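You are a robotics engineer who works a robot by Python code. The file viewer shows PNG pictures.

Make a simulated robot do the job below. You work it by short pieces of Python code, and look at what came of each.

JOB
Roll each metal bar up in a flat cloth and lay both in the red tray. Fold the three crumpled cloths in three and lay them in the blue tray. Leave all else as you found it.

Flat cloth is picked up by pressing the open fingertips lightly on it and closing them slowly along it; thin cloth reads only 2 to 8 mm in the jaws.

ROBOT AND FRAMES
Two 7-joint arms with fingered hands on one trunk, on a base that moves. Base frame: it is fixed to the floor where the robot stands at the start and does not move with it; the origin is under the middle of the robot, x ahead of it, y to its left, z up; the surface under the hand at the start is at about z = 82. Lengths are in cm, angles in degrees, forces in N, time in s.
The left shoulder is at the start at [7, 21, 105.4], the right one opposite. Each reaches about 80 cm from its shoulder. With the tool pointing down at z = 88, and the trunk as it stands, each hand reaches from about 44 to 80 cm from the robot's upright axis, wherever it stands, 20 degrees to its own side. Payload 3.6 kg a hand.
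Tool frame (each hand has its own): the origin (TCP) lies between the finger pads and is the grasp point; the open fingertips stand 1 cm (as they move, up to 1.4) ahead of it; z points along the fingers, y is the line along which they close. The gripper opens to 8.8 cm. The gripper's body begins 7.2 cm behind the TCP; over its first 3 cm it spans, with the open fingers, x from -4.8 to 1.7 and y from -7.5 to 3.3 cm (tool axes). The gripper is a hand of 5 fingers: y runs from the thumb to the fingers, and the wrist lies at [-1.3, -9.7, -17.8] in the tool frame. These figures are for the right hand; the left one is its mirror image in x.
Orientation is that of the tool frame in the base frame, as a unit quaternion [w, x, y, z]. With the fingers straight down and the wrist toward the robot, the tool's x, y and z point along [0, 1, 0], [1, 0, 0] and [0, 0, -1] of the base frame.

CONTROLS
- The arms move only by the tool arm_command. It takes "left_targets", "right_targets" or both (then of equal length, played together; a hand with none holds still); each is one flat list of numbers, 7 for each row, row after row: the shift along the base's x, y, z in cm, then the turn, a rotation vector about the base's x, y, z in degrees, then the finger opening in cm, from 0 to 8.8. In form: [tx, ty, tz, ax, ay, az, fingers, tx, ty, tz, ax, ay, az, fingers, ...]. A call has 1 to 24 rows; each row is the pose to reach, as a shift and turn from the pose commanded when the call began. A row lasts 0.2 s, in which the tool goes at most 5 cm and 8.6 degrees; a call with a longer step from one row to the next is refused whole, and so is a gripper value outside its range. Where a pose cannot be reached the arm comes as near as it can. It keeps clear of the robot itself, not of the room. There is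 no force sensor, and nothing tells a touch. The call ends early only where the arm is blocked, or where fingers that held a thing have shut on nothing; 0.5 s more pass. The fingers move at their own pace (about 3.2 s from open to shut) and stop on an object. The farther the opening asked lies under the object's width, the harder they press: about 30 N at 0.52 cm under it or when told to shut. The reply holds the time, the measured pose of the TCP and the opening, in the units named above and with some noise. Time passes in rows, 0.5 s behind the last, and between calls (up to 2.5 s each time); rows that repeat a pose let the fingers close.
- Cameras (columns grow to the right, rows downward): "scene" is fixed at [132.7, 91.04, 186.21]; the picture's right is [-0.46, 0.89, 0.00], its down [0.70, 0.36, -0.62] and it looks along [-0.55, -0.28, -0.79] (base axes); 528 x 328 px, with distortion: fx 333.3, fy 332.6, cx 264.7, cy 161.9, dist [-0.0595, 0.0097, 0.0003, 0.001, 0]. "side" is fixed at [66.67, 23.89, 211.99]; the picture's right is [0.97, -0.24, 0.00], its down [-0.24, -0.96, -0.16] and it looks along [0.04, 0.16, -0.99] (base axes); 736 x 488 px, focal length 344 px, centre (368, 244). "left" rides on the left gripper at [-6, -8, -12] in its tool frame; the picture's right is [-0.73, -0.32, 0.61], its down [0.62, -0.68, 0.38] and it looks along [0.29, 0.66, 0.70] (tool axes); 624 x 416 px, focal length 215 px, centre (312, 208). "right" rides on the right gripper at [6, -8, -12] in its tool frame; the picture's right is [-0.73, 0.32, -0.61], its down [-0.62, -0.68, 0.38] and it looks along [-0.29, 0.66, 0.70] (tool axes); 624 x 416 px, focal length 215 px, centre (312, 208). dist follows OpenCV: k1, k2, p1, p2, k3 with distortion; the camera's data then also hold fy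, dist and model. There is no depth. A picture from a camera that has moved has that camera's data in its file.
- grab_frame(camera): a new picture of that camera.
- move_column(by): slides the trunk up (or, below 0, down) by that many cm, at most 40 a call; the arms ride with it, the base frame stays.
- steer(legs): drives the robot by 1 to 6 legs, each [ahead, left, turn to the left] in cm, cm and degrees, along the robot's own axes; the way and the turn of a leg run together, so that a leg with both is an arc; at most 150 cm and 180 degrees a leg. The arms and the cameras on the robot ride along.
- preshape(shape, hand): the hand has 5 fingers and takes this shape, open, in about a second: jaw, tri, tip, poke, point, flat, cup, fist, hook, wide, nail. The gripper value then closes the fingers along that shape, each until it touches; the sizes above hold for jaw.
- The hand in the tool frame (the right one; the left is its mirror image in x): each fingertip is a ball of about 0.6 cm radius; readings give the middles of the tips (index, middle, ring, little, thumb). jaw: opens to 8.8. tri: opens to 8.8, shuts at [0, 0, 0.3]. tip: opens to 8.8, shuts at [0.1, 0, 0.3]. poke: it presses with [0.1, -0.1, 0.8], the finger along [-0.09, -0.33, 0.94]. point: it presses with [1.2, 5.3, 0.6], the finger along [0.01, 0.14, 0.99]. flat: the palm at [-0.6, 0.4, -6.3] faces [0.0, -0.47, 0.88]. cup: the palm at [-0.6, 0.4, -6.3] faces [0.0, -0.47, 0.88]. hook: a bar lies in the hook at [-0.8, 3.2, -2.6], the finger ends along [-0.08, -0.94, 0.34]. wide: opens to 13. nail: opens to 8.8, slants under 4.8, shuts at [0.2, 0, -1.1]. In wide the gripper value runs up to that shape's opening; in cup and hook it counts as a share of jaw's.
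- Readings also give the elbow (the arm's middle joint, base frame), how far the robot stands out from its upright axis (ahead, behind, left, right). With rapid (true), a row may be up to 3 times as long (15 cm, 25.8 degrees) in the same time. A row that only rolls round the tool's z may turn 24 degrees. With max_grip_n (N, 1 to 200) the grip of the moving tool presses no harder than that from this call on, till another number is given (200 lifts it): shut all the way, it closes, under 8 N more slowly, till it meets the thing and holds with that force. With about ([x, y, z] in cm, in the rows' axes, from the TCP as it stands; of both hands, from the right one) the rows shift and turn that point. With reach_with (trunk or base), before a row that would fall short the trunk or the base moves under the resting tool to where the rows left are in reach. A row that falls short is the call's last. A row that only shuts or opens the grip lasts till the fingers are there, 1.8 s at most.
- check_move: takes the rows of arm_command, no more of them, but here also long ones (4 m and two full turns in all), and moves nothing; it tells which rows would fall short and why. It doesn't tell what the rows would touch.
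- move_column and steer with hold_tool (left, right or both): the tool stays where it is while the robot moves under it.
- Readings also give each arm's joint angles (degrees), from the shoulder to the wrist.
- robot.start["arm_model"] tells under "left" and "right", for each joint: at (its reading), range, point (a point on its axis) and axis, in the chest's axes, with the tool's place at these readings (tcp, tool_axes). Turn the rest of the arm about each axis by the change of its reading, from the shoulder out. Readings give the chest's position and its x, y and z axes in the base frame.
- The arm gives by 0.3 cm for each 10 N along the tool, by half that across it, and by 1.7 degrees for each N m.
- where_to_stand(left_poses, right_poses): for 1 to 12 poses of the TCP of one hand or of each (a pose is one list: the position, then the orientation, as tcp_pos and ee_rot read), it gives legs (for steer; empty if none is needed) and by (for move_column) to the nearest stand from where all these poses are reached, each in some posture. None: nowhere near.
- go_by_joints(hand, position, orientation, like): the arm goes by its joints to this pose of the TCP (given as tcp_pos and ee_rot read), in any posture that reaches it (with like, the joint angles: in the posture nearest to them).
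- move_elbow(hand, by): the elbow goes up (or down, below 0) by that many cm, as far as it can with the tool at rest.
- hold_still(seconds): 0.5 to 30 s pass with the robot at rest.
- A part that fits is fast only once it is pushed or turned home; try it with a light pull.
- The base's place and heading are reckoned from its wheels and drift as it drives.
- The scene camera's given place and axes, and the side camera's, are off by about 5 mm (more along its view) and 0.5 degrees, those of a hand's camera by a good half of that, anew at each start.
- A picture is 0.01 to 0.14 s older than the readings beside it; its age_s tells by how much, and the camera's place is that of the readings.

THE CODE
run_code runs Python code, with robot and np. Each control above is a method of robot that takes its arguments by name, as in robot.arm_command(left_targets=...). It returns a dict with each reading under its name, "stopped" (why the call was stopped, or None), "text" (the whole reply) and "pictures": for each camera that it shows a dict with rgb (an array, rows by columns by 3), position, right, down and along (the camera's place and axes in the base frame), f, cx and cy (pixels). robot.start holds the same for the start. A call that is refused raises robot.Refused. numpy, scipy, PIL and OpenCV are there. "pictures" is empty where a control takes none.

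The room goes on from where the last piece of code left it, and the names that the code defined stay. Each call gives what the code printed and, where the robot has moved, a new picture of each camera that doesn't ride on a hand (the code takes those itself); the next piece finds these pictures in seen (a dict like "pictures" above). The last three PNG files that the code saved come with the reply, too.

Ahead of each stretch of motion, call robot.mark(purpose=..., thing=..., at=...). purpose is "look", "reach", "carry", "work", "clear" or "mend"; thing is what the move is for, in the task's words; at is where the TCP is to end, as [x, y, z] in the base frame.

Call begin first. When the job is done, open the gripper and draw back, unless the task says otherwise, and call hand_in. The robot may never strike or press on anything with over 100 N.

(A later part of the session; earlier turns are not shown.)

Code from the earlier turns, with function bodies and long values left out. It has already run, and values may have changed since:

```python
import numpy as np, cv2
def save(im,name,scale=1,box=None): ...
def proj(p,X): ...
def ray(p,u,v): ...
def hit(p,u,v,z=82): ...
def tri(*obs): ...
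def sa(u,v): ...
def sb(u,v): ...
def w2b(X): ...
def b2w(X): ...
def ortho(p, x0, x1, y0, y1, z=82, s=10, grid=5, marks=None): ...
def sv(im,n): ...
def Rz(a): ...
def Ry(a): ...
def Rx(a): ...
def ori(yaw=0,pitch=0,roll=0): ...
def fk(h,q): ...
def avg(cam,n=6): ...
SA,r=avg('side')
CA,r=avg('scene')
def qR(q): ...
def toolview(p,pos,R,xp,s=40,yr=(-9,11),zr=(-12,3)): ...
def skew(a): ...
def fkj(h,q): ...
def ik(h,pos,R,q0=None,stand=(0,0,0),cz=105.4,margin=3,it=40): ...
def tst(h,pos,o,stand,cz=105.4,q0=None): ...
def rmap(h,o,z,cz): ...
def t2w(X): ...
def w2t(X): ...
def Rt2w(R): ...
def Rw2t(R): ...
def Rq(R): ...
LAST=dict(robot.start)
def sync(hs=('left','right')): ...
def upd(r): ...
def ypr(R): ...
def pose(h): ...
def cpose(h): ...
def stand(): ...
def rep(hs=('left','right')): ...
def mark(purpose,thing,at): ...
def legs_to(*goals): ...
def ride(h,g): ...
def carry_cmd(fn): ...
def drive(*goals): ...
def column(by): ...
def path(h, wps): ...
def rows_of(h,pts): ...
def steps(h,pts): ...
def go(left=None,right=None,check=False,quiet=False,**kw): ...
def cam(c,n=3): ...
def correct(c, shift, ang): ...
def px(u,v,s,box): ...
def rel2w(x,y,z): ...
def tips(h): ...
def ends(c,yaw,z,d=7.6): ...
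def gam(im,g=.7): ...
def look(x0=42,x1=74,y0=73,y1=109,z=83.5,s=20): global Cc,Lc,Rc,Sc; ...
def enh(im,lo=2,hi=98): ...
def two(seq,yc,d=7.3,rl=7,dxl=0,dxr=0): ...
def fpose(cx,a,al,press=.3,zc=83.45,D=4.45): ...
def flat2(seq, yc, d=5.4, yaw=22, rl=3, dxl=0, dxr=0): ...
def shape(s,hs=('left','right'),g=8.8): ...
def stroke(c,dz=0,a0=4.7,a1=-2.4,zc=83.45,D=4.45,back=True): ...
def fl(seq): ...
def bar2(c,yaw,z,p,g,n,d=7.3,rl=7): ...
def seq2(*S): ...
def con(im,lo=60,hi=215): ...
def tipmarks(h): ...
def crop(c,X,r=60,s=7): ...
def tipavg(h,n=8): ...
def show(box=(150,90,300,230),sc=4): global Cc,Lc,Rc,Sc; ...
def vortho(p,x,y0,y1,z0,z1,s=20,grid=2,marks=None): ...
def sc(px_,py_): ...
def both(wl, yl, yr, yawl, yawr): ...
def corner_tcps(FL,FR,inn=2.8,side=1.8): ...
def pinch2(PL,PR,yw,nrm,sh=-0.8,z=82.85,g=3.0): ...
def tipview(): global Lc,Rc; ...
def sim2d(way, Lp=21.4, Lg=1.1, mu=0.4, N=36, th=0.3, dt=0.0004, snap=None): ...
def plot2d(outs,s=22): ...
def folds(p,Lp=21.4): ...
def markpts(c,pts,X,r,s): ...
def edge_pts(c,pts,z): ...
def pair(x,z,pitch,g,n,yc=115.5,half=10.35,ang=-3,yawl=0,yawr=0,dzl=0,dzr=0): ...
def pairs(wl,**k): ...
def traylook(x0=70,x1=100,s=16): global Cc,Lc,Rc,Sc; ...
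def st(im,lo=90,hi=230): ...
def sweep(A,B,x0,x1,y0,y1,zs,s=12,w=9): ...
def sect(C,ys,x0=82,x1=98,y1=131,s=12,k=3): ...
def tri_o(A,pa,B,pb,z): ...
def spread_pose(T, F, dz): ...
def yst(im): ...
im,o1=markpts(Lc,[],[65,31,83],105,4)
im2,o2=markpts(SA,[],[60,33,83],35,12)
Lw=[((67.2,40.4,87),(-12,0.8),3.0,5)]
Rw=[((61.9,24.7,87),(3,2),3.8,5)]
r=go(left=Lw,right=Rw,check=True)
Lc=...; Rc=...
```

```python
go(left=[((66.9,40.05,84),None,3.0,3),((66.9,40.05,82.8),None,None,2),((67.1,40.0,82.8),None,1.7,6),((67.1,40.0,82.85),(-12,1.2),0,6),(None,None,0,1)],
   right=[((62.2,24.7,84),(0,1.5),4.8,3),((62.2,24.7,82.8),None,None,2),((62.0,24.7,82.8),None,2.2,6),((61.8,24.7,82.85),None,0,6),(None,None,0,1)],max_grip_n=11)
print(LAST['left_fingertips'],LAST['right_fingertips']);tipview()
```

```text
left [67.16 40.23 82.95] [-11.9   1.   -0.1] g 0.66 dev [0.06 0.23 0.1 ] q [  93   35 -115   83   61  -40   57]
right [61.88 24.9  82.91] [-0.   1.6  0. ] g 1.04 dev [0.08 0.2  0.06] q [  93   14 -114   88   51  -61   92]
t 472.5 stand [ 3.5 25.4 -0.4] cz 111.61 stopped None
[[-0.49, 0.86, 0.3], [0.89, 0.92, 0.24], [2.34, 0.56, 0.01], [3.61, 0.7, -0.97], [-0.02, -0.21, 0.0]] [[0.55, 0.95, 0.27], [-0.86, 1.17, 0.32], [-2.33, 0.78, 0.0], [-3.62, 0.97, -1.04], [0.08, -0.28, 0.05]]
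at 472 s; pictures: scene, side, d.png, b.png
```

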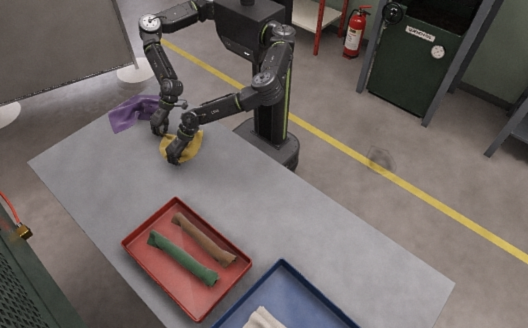

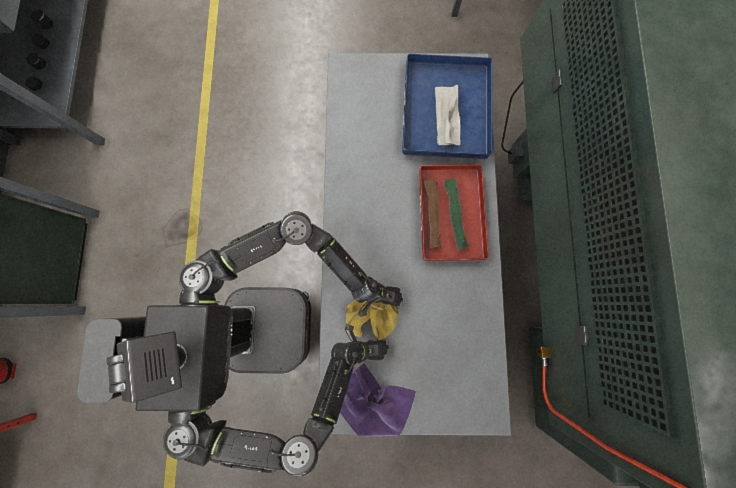

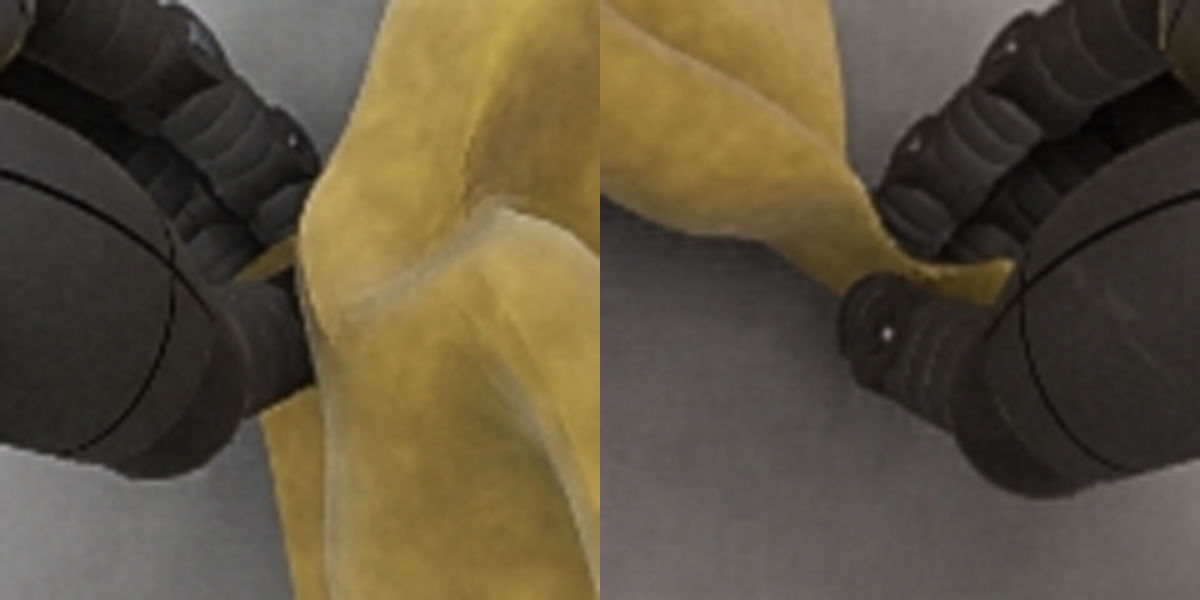

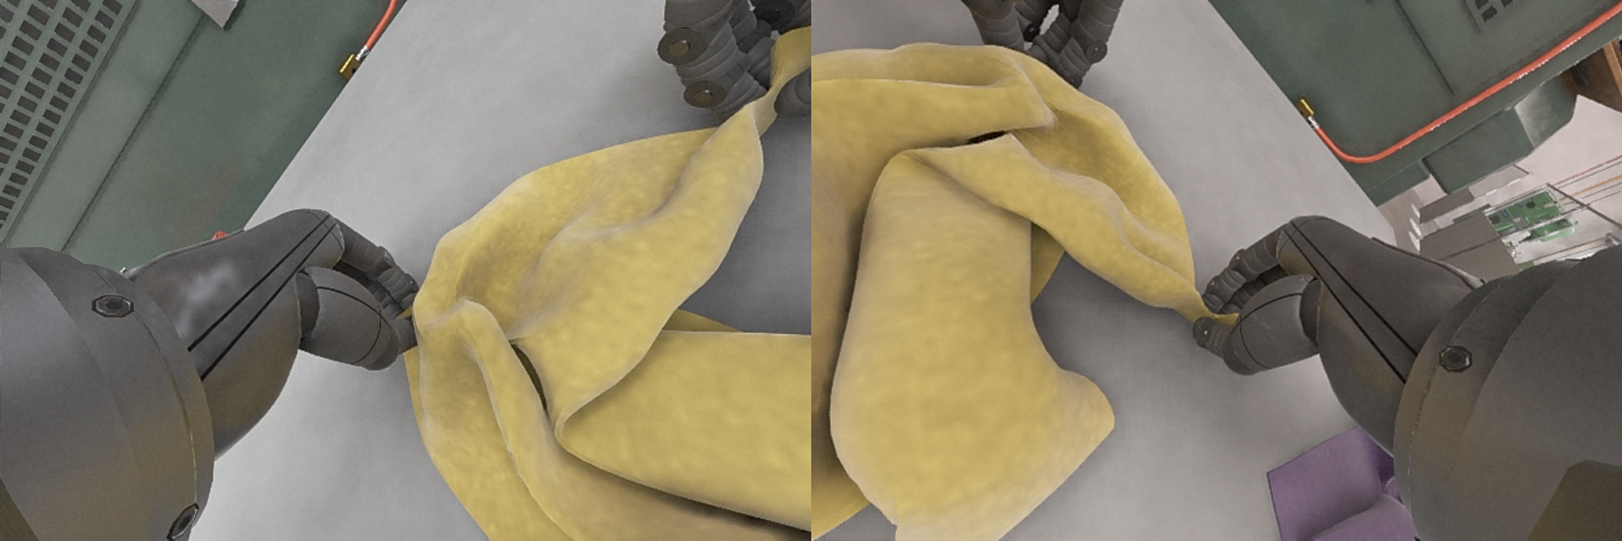

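```python
mark('carry','yellow crumpled cloth, lift to hang it out',[62,44,115])
go(left=[((68,42,87.5),(-10,2),None,4),((63,44,115),(-8,14),None,11)],right=[((62.3,24.9,87.5),(2,2),None,4),((63,25,115),(8,14),None,11)])
for i in range(14): robot.grab_frame(camera='scene')
show()
```

```text
left [ 63.06  44.22 114.92] [-7.9 13.9 -0.2] g 0.6 dev [ 0.06  0.22 -0.08] q [ 125   49 -104   99   79  -62   48]
right [ 63.07  25.22 114.96] [ 8.1 14.1  0.1] g 0.86 dev [ 0.07  0.22 -0.04] q [122  20 -99  89  74 -68  67]
t 476.6 stand [ 3.5 25.4 -0.4] cz 111.73 stopped None
at 481 s; pictures: scene, side, b.png, c.png
```

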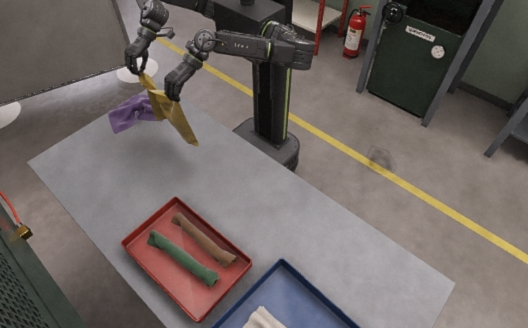

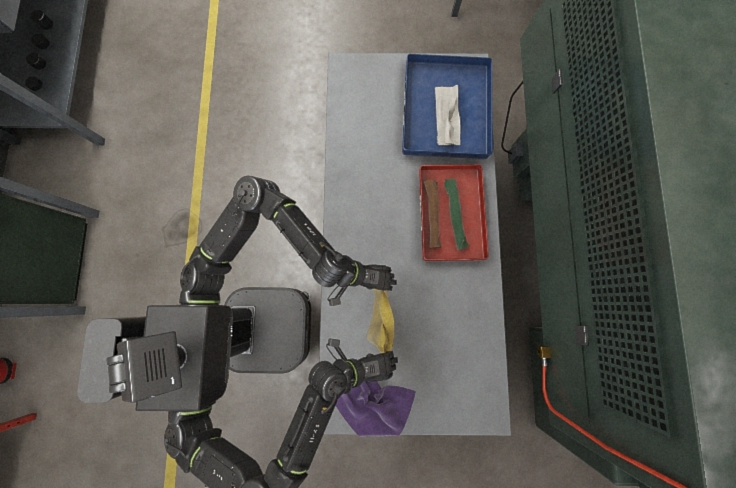

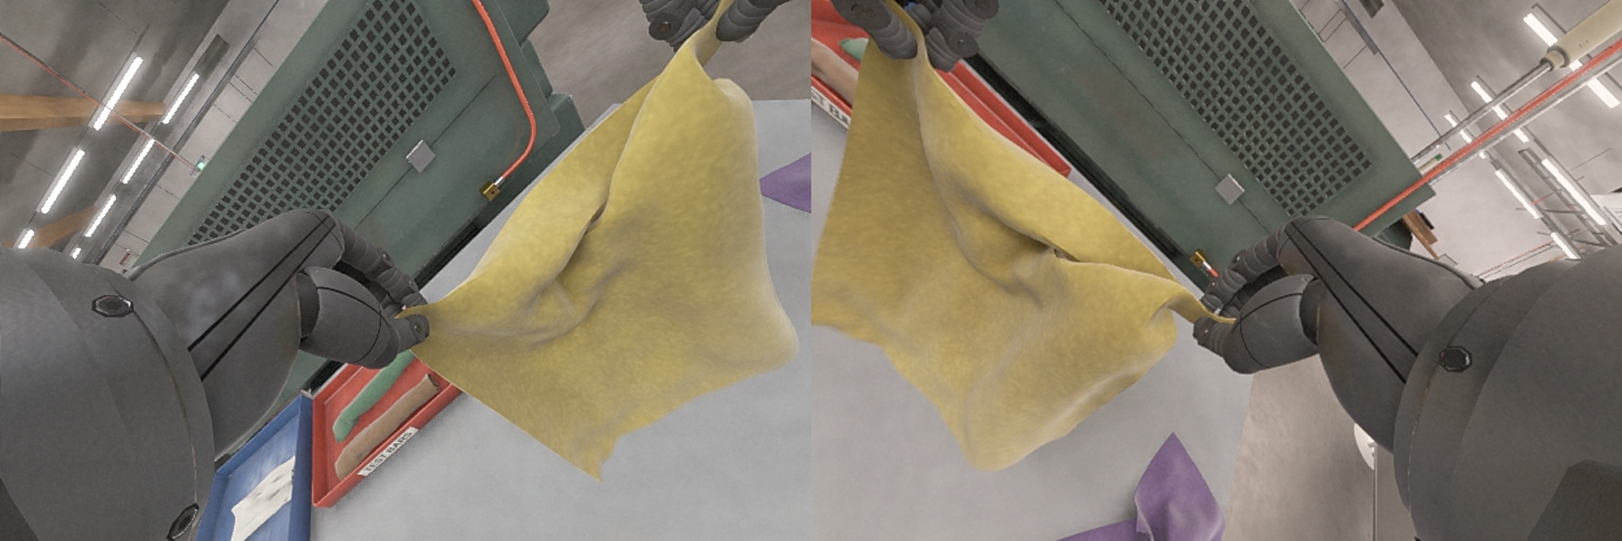

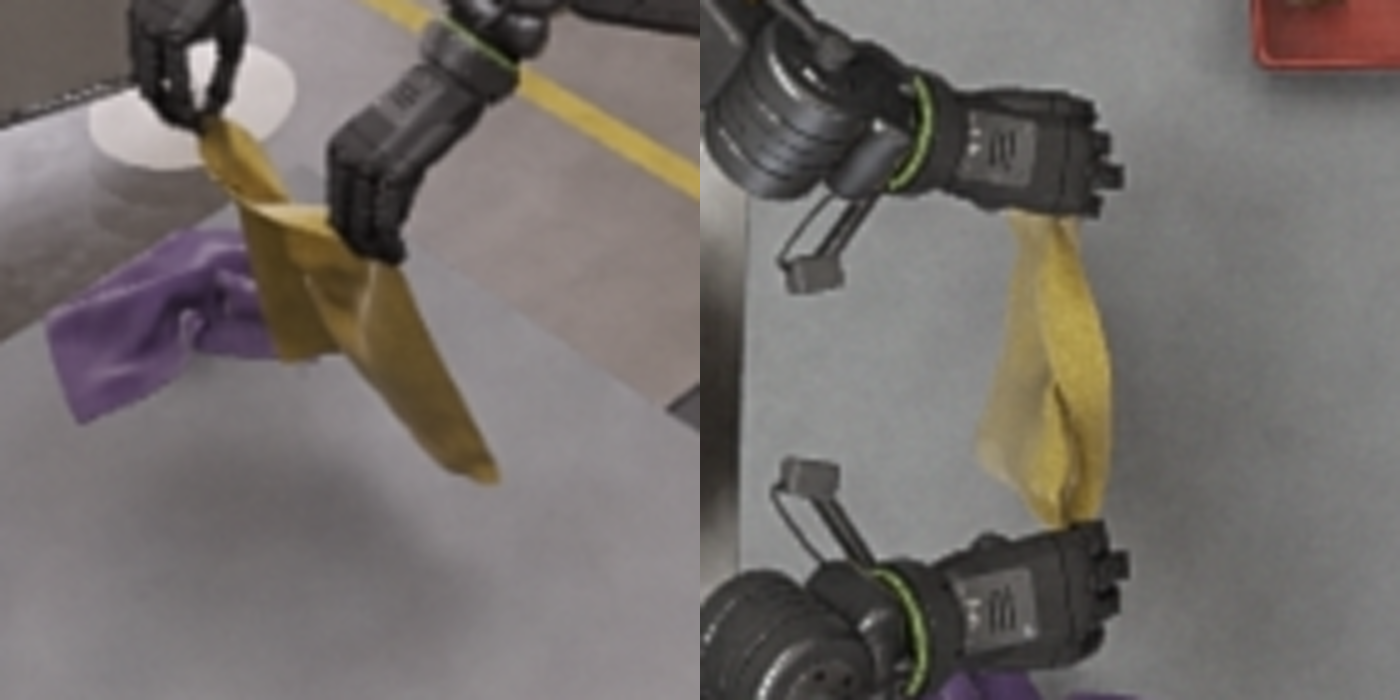

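```python
Lc=cam('left',4);Rc=cam('right',4);Cc=cam('scene',8)
save(np.hstack([yst(Lc['rgb'])[0:390,290:624],yst(Rc['rgb'])[0:390,0:334]]),'b.png',2.4)
im,oC=markpts(Cc,[],[63,34,102],55,8);sv(con(im),'c.png');print(oC)
sv(np.hstack([yst(vortho(c,63,16,52,84,118,s=15)) for c in (Cc,Lc,Rc)]),'a.png')
```

```text
(np.float64(111.0), np.float64(56.0))
at 481 s; pictures: b.png, c.png, a.png
```

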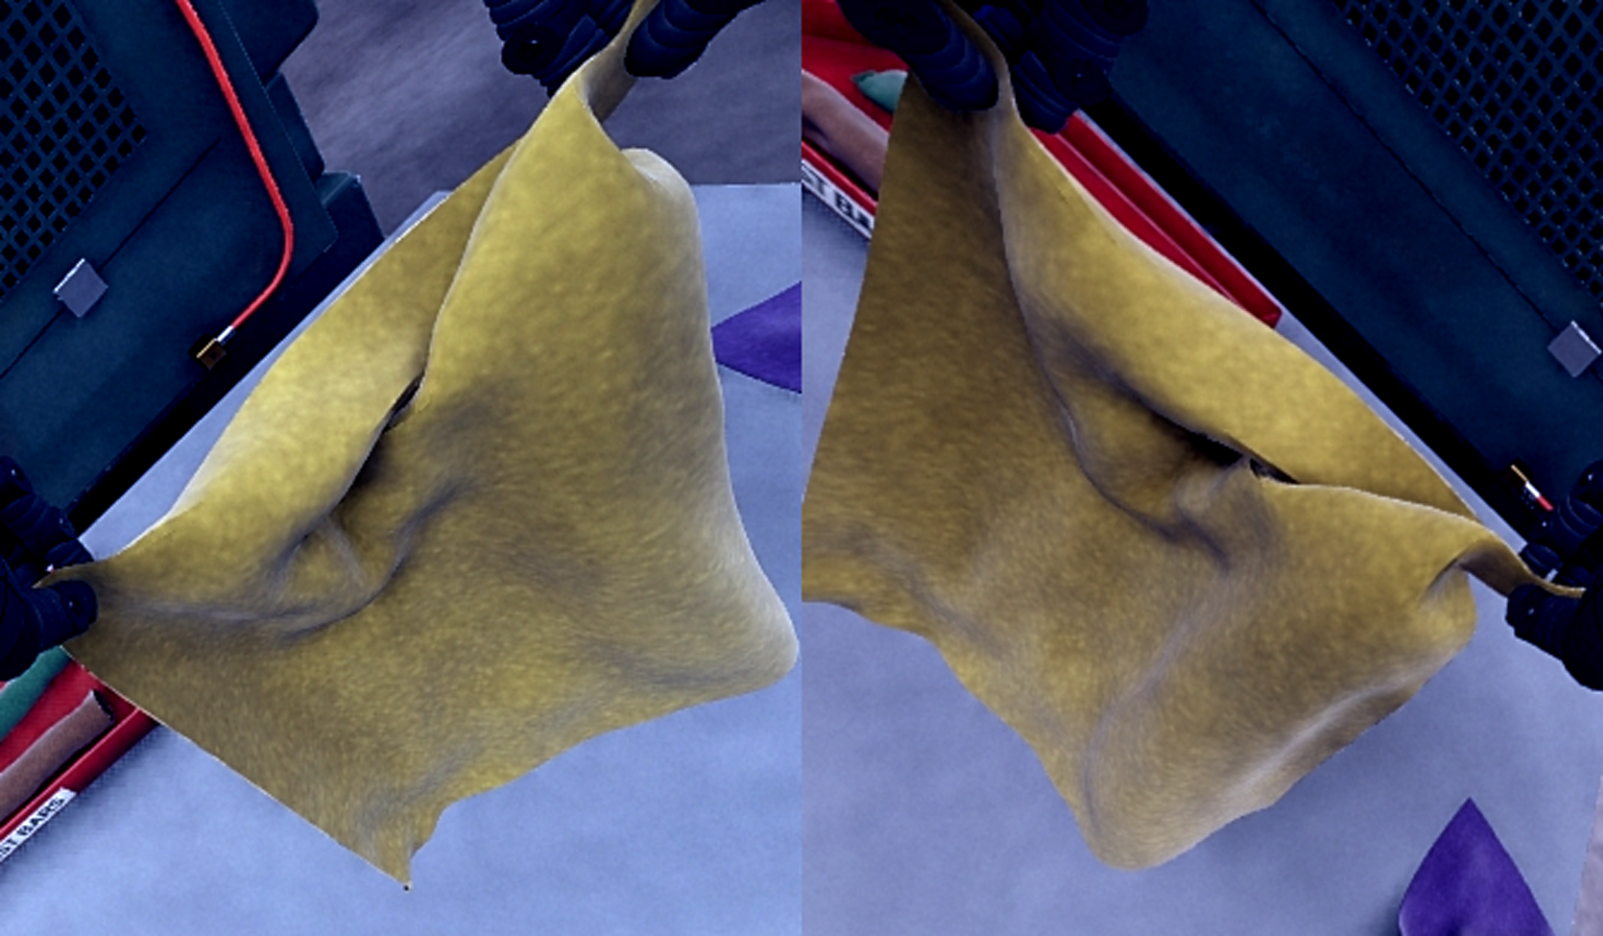

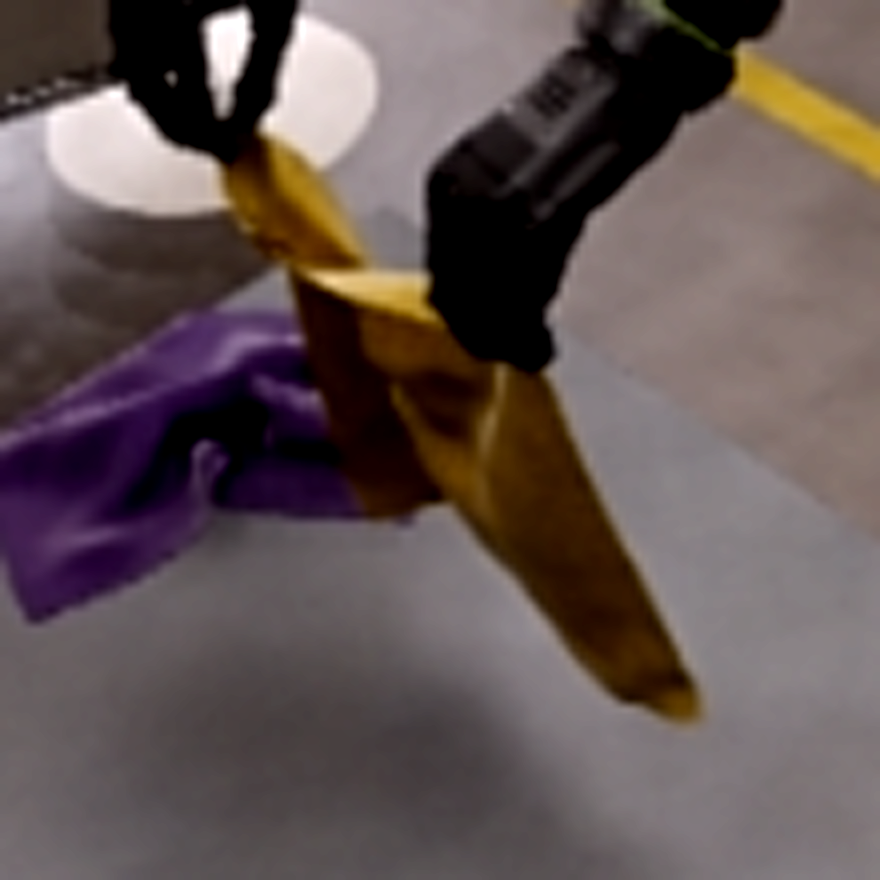

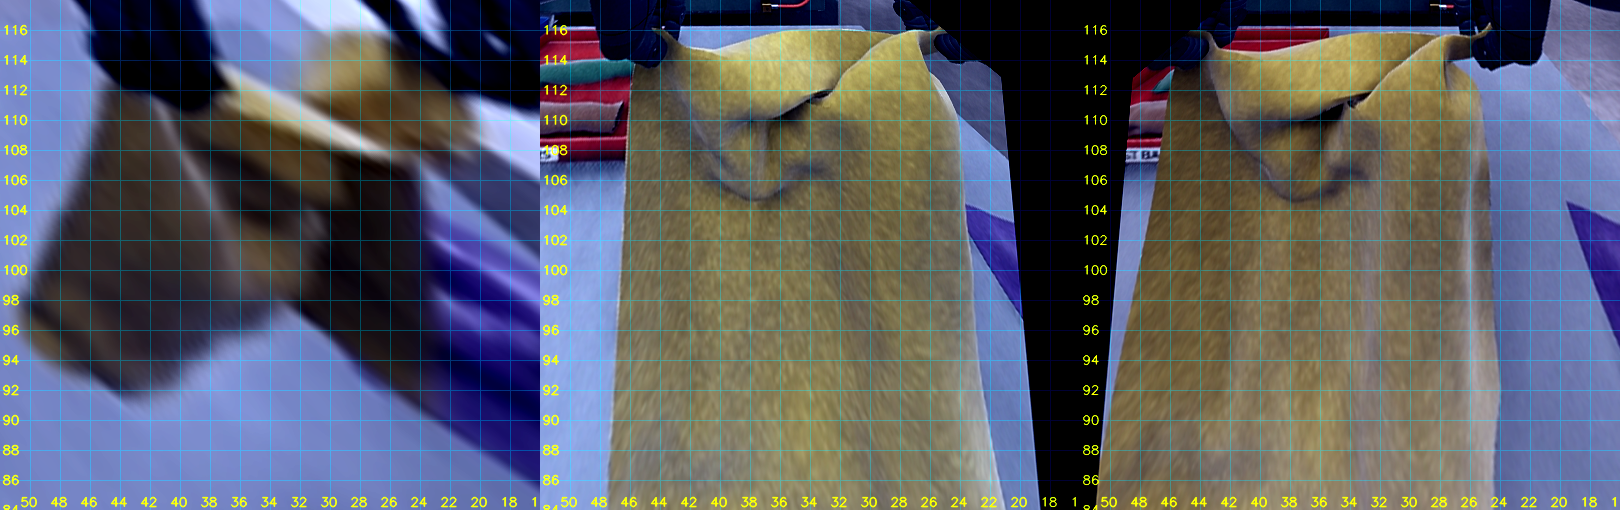

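```python
for nm,o in dict(lb=((Lc,459.6,369.6),(Cc,198.0,145.0)),fold=((Lc,290+795/2.4,665/2.4),(Rc,(1140-802)/2.4,868/2.4)),foldc=((Rc,(1140-802)/2.4,868/2.4),(Cc,111+440/8,56+500/8))).items():
    X,e=tri(*o);print(nm,b2w(X).round(1),e)
for z in(88,90,92,94): print(z,b2w(hit(Cc,111+370/8,56+515/8,z)).round(1))
```

```text
lb [59.6 45.3 88.8] [0.22, 0.22]
fold [58.5 26.8 89.3] [0.29, 0.29]
foldc [59.2 26.3 90.5] [0.84, 0.84]
88 [61.8 21.3 88. ]
90 [62.7 23.3 90. ]
92 [63.6 25.4 92. ]
94 [64.5 27.4 94. ]
at 481 s; pictures: none, as the robot has not moved
```

```python
mark('work','yellow crumpled cloth, lay it out flat',[48.5,50.6,84.5])
A=both([(77.5,113,24,None,9),(75.5,109.3,22,None,3),(63,96,10,None,7),(48.5,84.6,0,None,7)],50.6,30.2,-8,10)
r=go(**A,check=True)
if 'every row is in reach' in r['text']:
    go(**A);look(42,82,22,62,82.3,17)
```

```text
left rows 26 max step 3.4 cm 1.7 deg
right rows 26 max step 3.3 cm 1.7 deg
every row is in reach
left fingertips at the last pose, as now bent (base frame): [[60.3, 36.8, 84.2], [60.7, 38.2, 84.3], [61.0, 39.6, 84.5], [61.6, 40.7, 85.5], [59.5, 37.7, 84.5]]
right fingertips at the last pose, as now bent (base frame): [[55.8, 18.3, 84.3], [55.8, 16.9, 84.3], [55.4, 15.5, 84.6], [55.4, 14.2, 85.6], [54.6, 18.0, 84.6]]
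left [48.56 50.82 84.54] [-7.7 -0.1  0.1] g 0.59 dev [ 0.06  0.22 -0.06] q [  98   74 -119  129   43  -52   67]
right [48.51 30.36 84.6 ] [10.   0.  -0.2] g 0.84 dev [0.01 0.16 0.  ] q [  94   12 -111  112   47  -74  102]
t 487.4 stand [ 3.5 25.4 -0.4] cz 111.53 stopped None
at 490 s; pictures: scene, side, b.png, c.png
```

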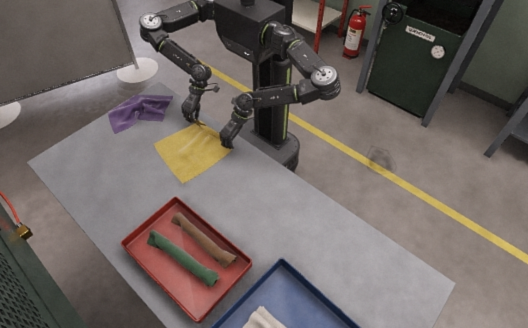

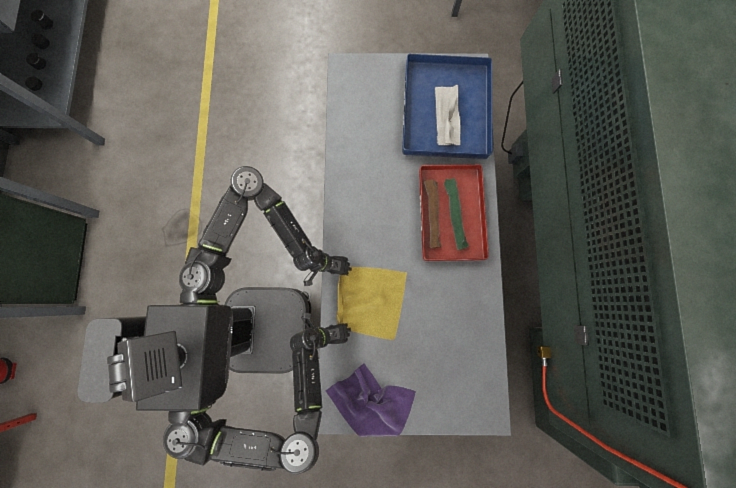

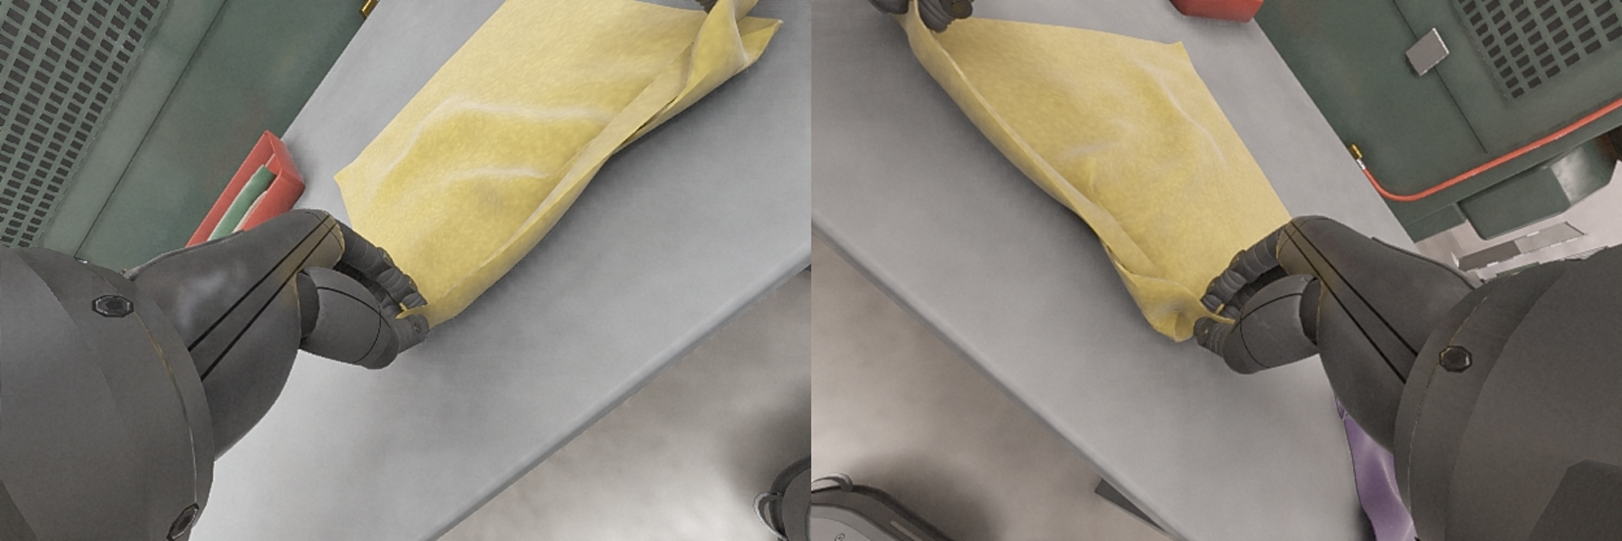

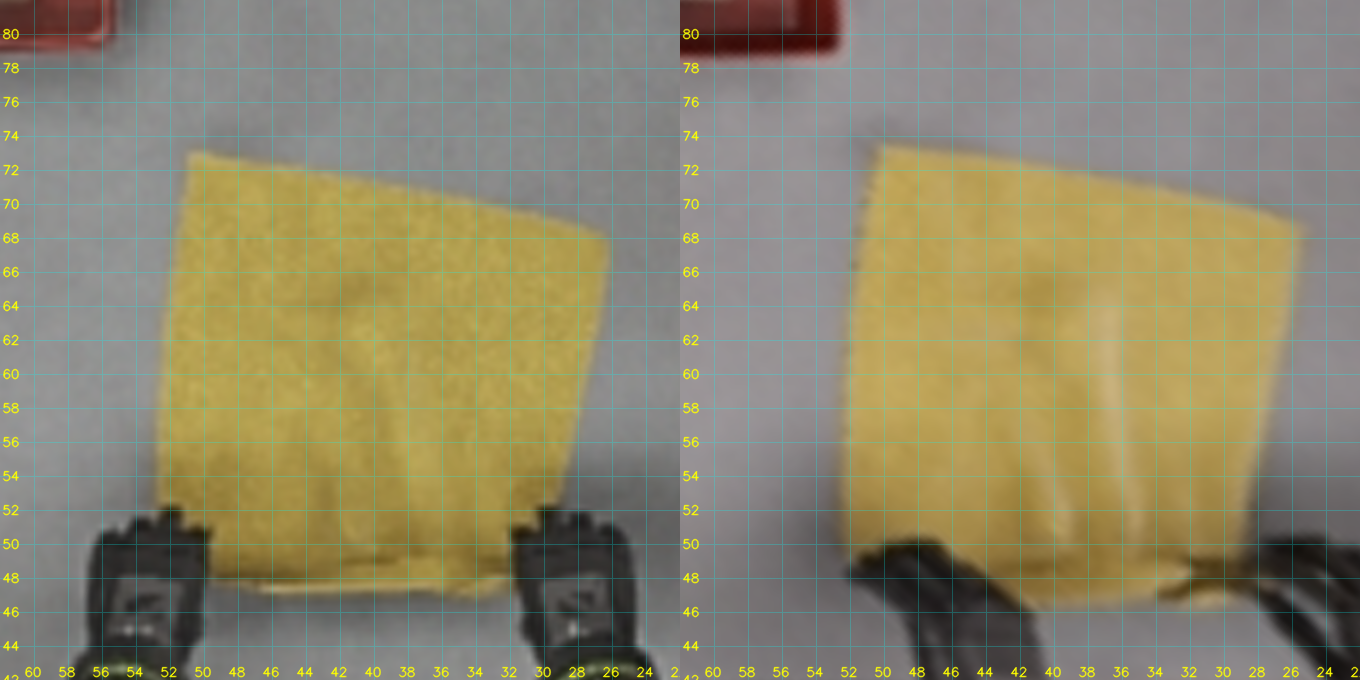

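```python
FL=np.array([73.0,50.8]);FR=np.array([68.0,26.0])
PL,PR,yw,nrm,tt=corner_tcps(FL,FR,1.85,2.2);print(PL,PR,yw)
mark('clear','yellow cloth, let the hem go',[47,50.6,87])
go(left=[((47.8,50.8,85.6),None,0.6,2),((47.0,50.8,86),None,3.6,6)],right=[((46.6,30.2,86.4),None,0.7,2),((45.8,30.2,87),None,3.6,6)],quiet=True)
mark('reach','yellow cloth, far corners',[*PL,85.5])
go(left=[((49,50.5,92),(-8,1),None,3),((*PL,85.5),(yw,0.8),None,8)],right=[((48,30,92),(7,1),None,3),((*PR,85.5),(yw,0.8),None,8)])
look(38,78,20,60,82.2,17)
a=ortho(Lc,62,78,42,58,z=82.2,s=44,grid=2,marks=tipmarks('left'));b=ortho(Rc,58,74,20,36,z=82.2,s=44,grid=2,marks=tipmarks('right'))
sv(np.hstack([con(a),con(b)]),'a.png')
```

```text
[70.75169084 49.00902096] [66.62129002 28.5222329 ] -11.398763068757933
left [70.91 49.15 85.41] [-11.2   0.9  -0.3] g 3.61 dev [ 0.16  0.14 -0.09] q [  93   40 -112   72   79  -37   31]
right [66.65 28.68 85.47] [-11.3   0.8   0. ] g 3.42 dev [ 0.03  0.16 -0.03] q [  95    0 -115   66   64  -63   90]
t 496.3 stand [ 3.5 25.4 -0.4] cz 111.49 stopped None
at 496 s; pictures: scene, side, b.png, c.png, a.png
```

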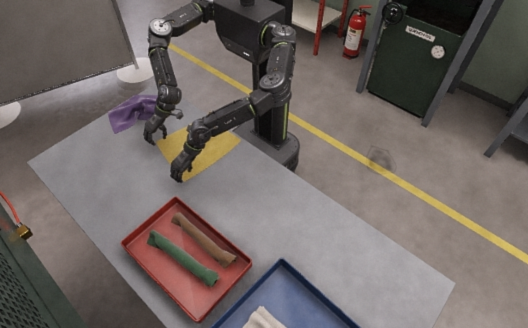

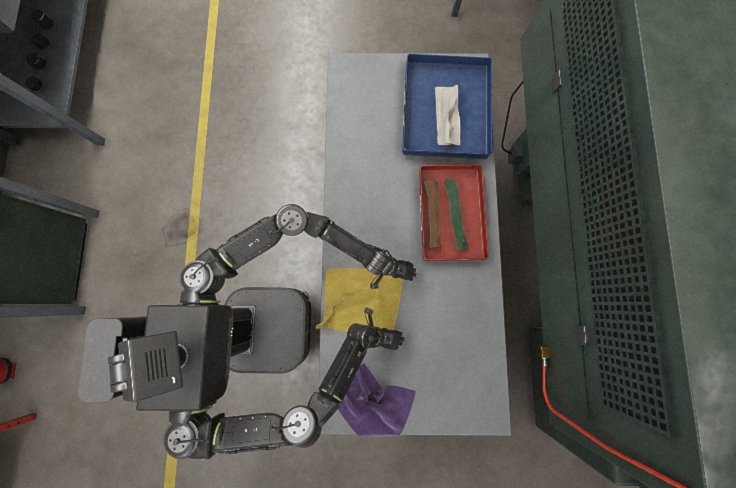

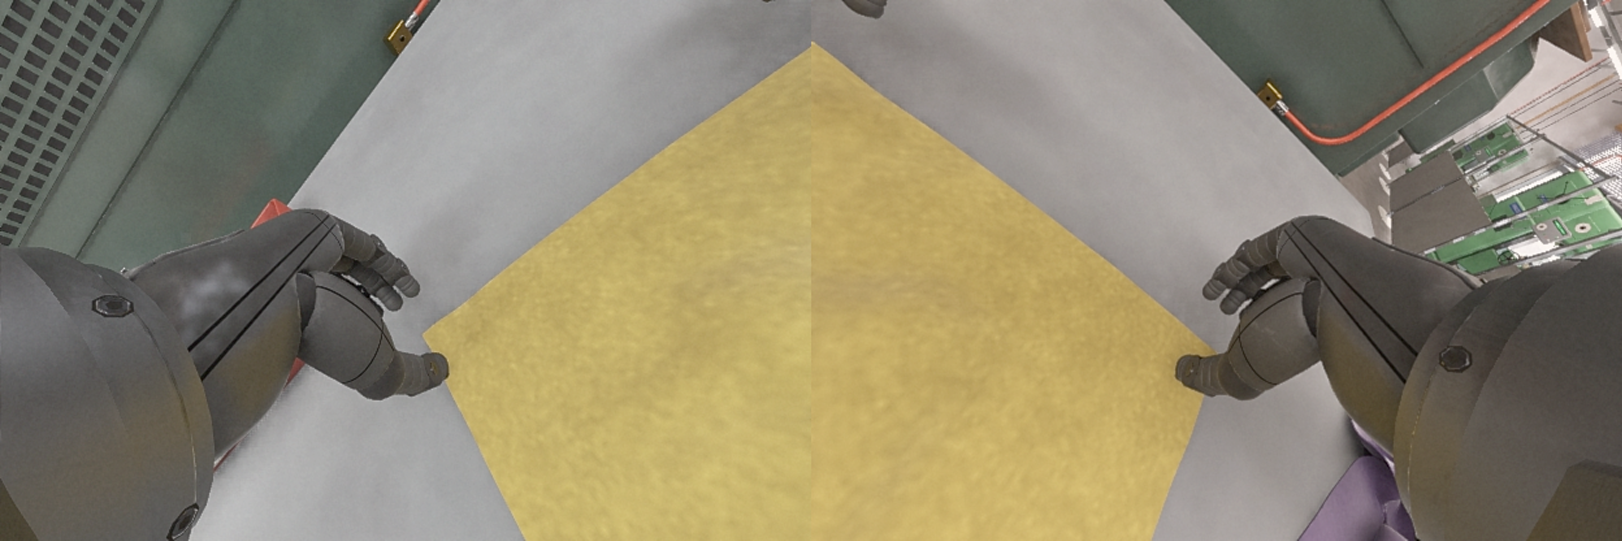

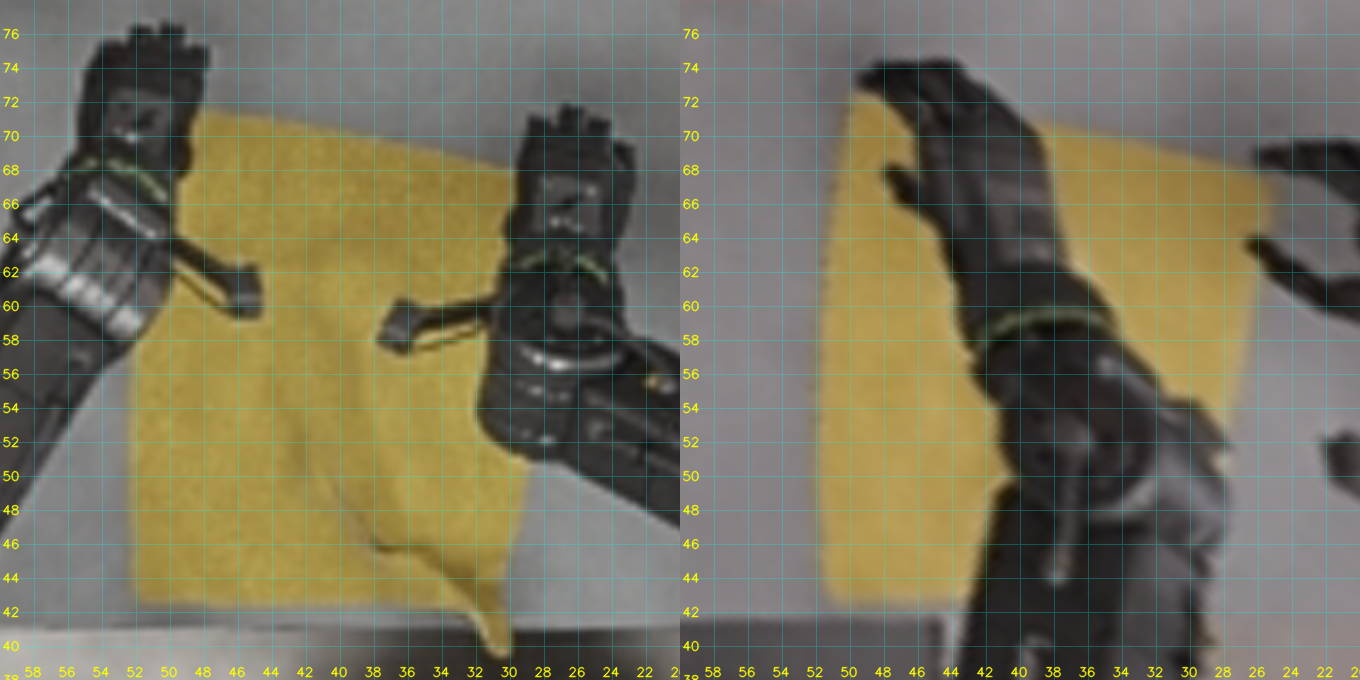

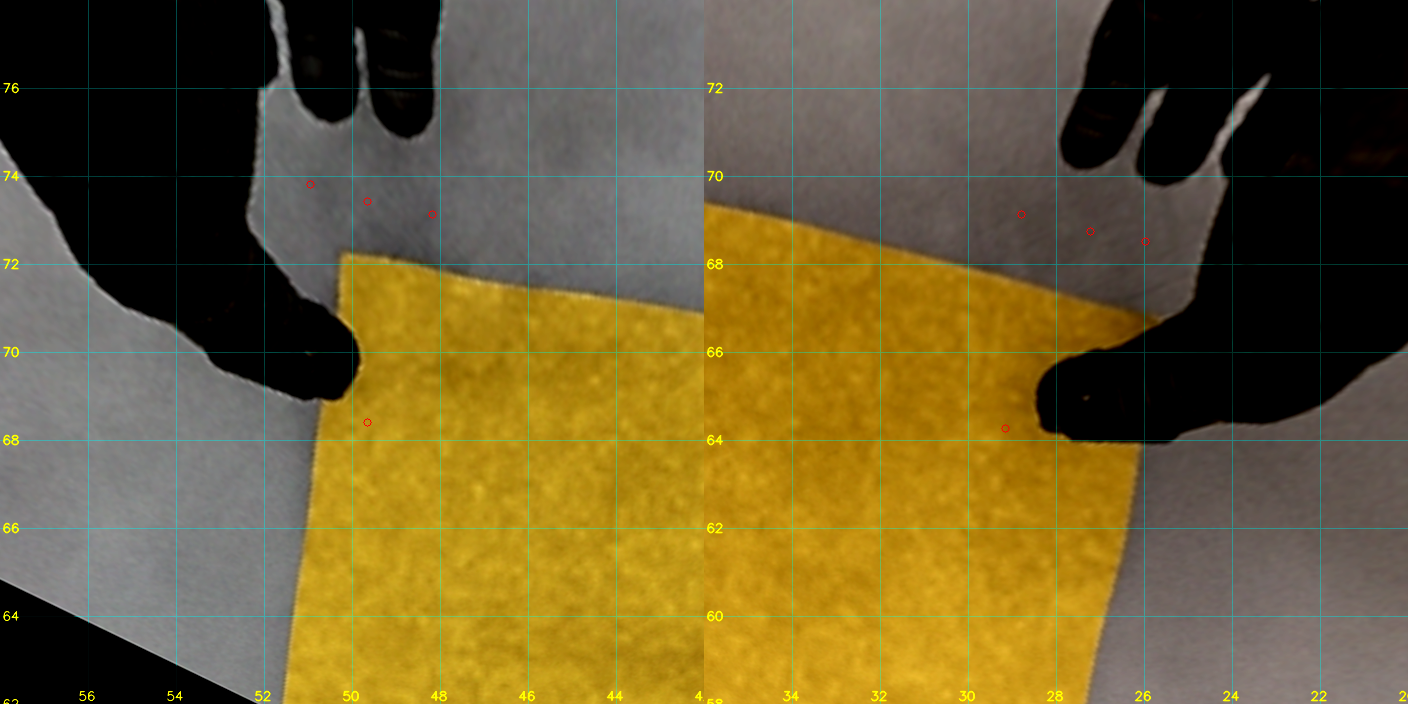

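```python
FL=np.array([72.15,50.25]);FR=np.array([66.7,25.5])
PL,PR,yw,nrm,tt=corner_tcps(FL,FR,1.85,2.1);off=np.array([0.1,0.15]);PL-=off;PR-=off;print(PL,PR,yw)
def edge2(PL,PR,ywl,ywr,g=3.6,z=82.8,**k):
    W=lambda P,y:[((*P,83.8),(y,0.8),g,2),((*P,z),None,None,2),((*P,z),None,2.1,7),((*P,z+.05),(y,1.2),0,7),(None,None,0,1)]
    go(left=W(PL,ywl),right=W(PR,ywr),max_grip_n=10);print(LAST['left_fingertips'],LAST['right_fingertips'])
mark('reach','yellow cloth, far corners',[*PL,82.8])
edge2(PL,PR,-11,-14);tipview()
```

```text
[69.79167944 48.44697603] [65.24488929 27.79870883] -12.418458601932333
left [69.96 48.6  82.99] [-11.2   1.4  -0.1] g 0.37 dev [0.17 0.15 0.14] q [  91   40 -114   74   74  -34   37]
right [65.35 27.98 82.89] [-13.9   1.3  -0. ] g 0.81 dev [0.1  0.19 0.04] q [  93    1 -117   69   60  -64   97]
t 504.1 stand [ 3.5 25.4 -0.4] cz 111.75 stopped None
[[-0.49, 0.8, 0.31], [0.9, 0.37, 0.2], [2.39, 0.09, 0.08], [3.57, 0.44, -1.04], [-0.15, -0.29, 0.02]] [[0.48, 0.79, 0.17], [-1.04, 0.84, 0.25], [-2.3, 0.57, 0.08], [-3.65, 0.71, -1.01], [0.1, -0.42, 0.04]]
at 504 s; pictures: scene, side, d.png, b.png
```

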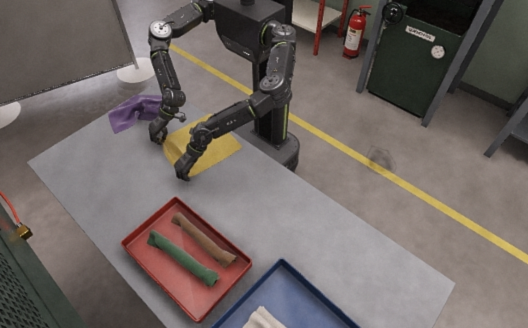

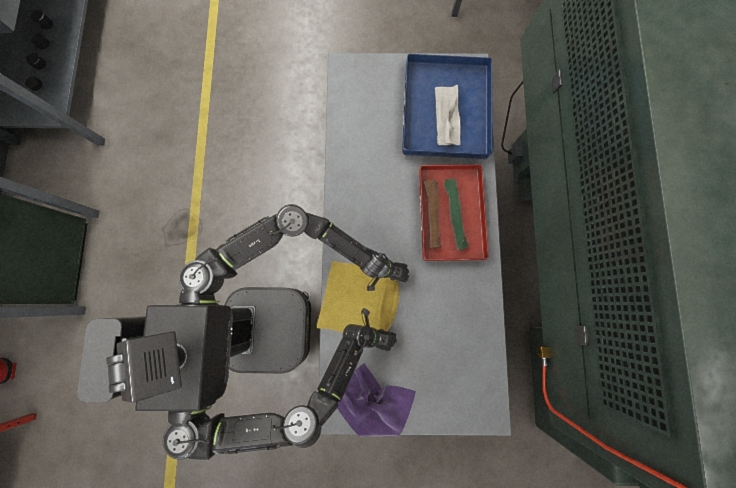

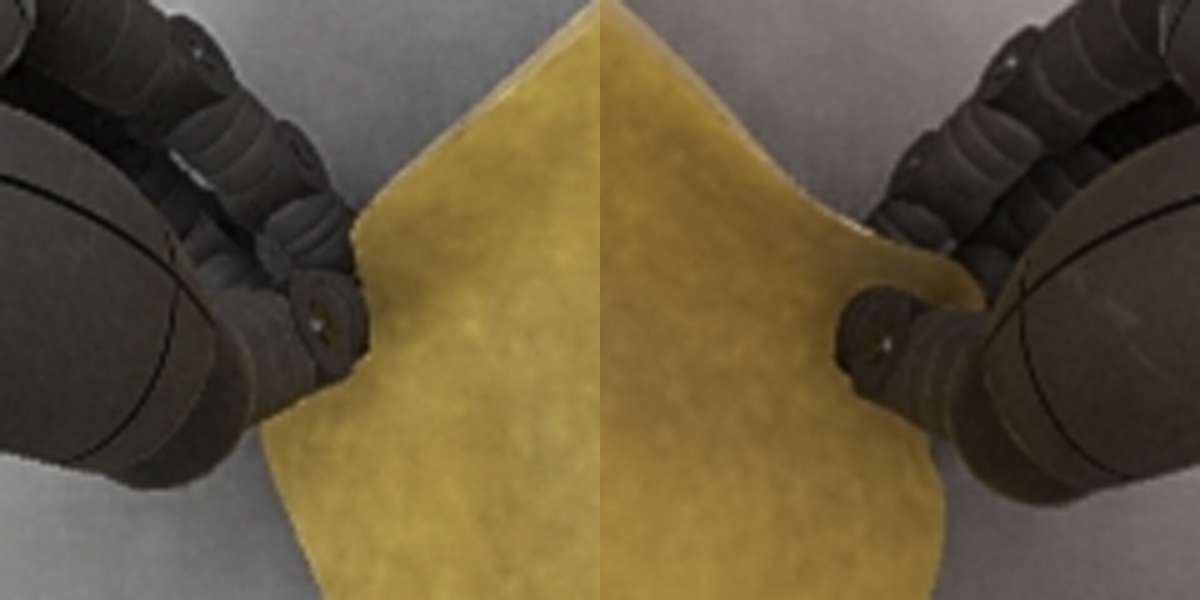

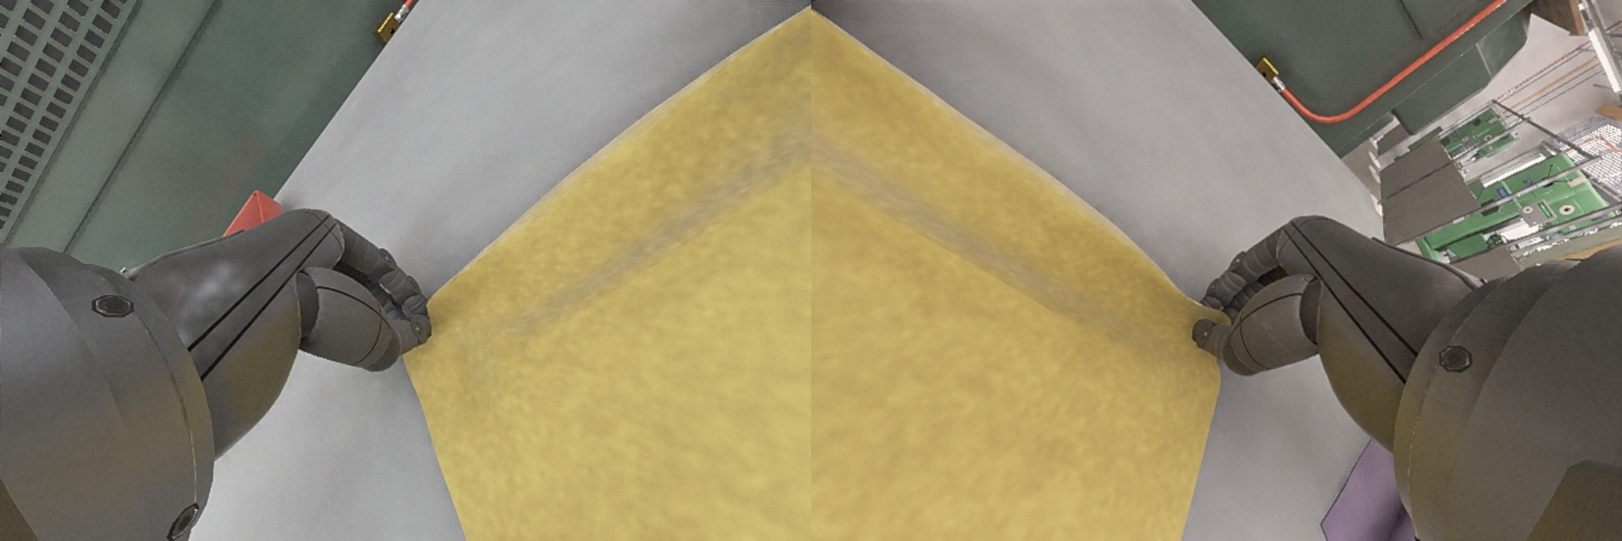

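```python
Sc=cam('side',10);Cc=cam('scene',10);Lc=cam('left',5);Rc=cam('right',5)
im,oS=markpts(Sc,[],[64,39,83],45,9);im2,oC=markpts(Cc,[],[66,39,83],45,9)
sv(np.hstack([con(im),con(im2)]),'c.png')
sv(np.hstack([gam(crop(Lc,pose('left')[0],35,11)),gam(crop(Rc,pose('right')[0],35,11))]),'d.png')
```

```text
at 504 s; pictures: c.png, d.png
```

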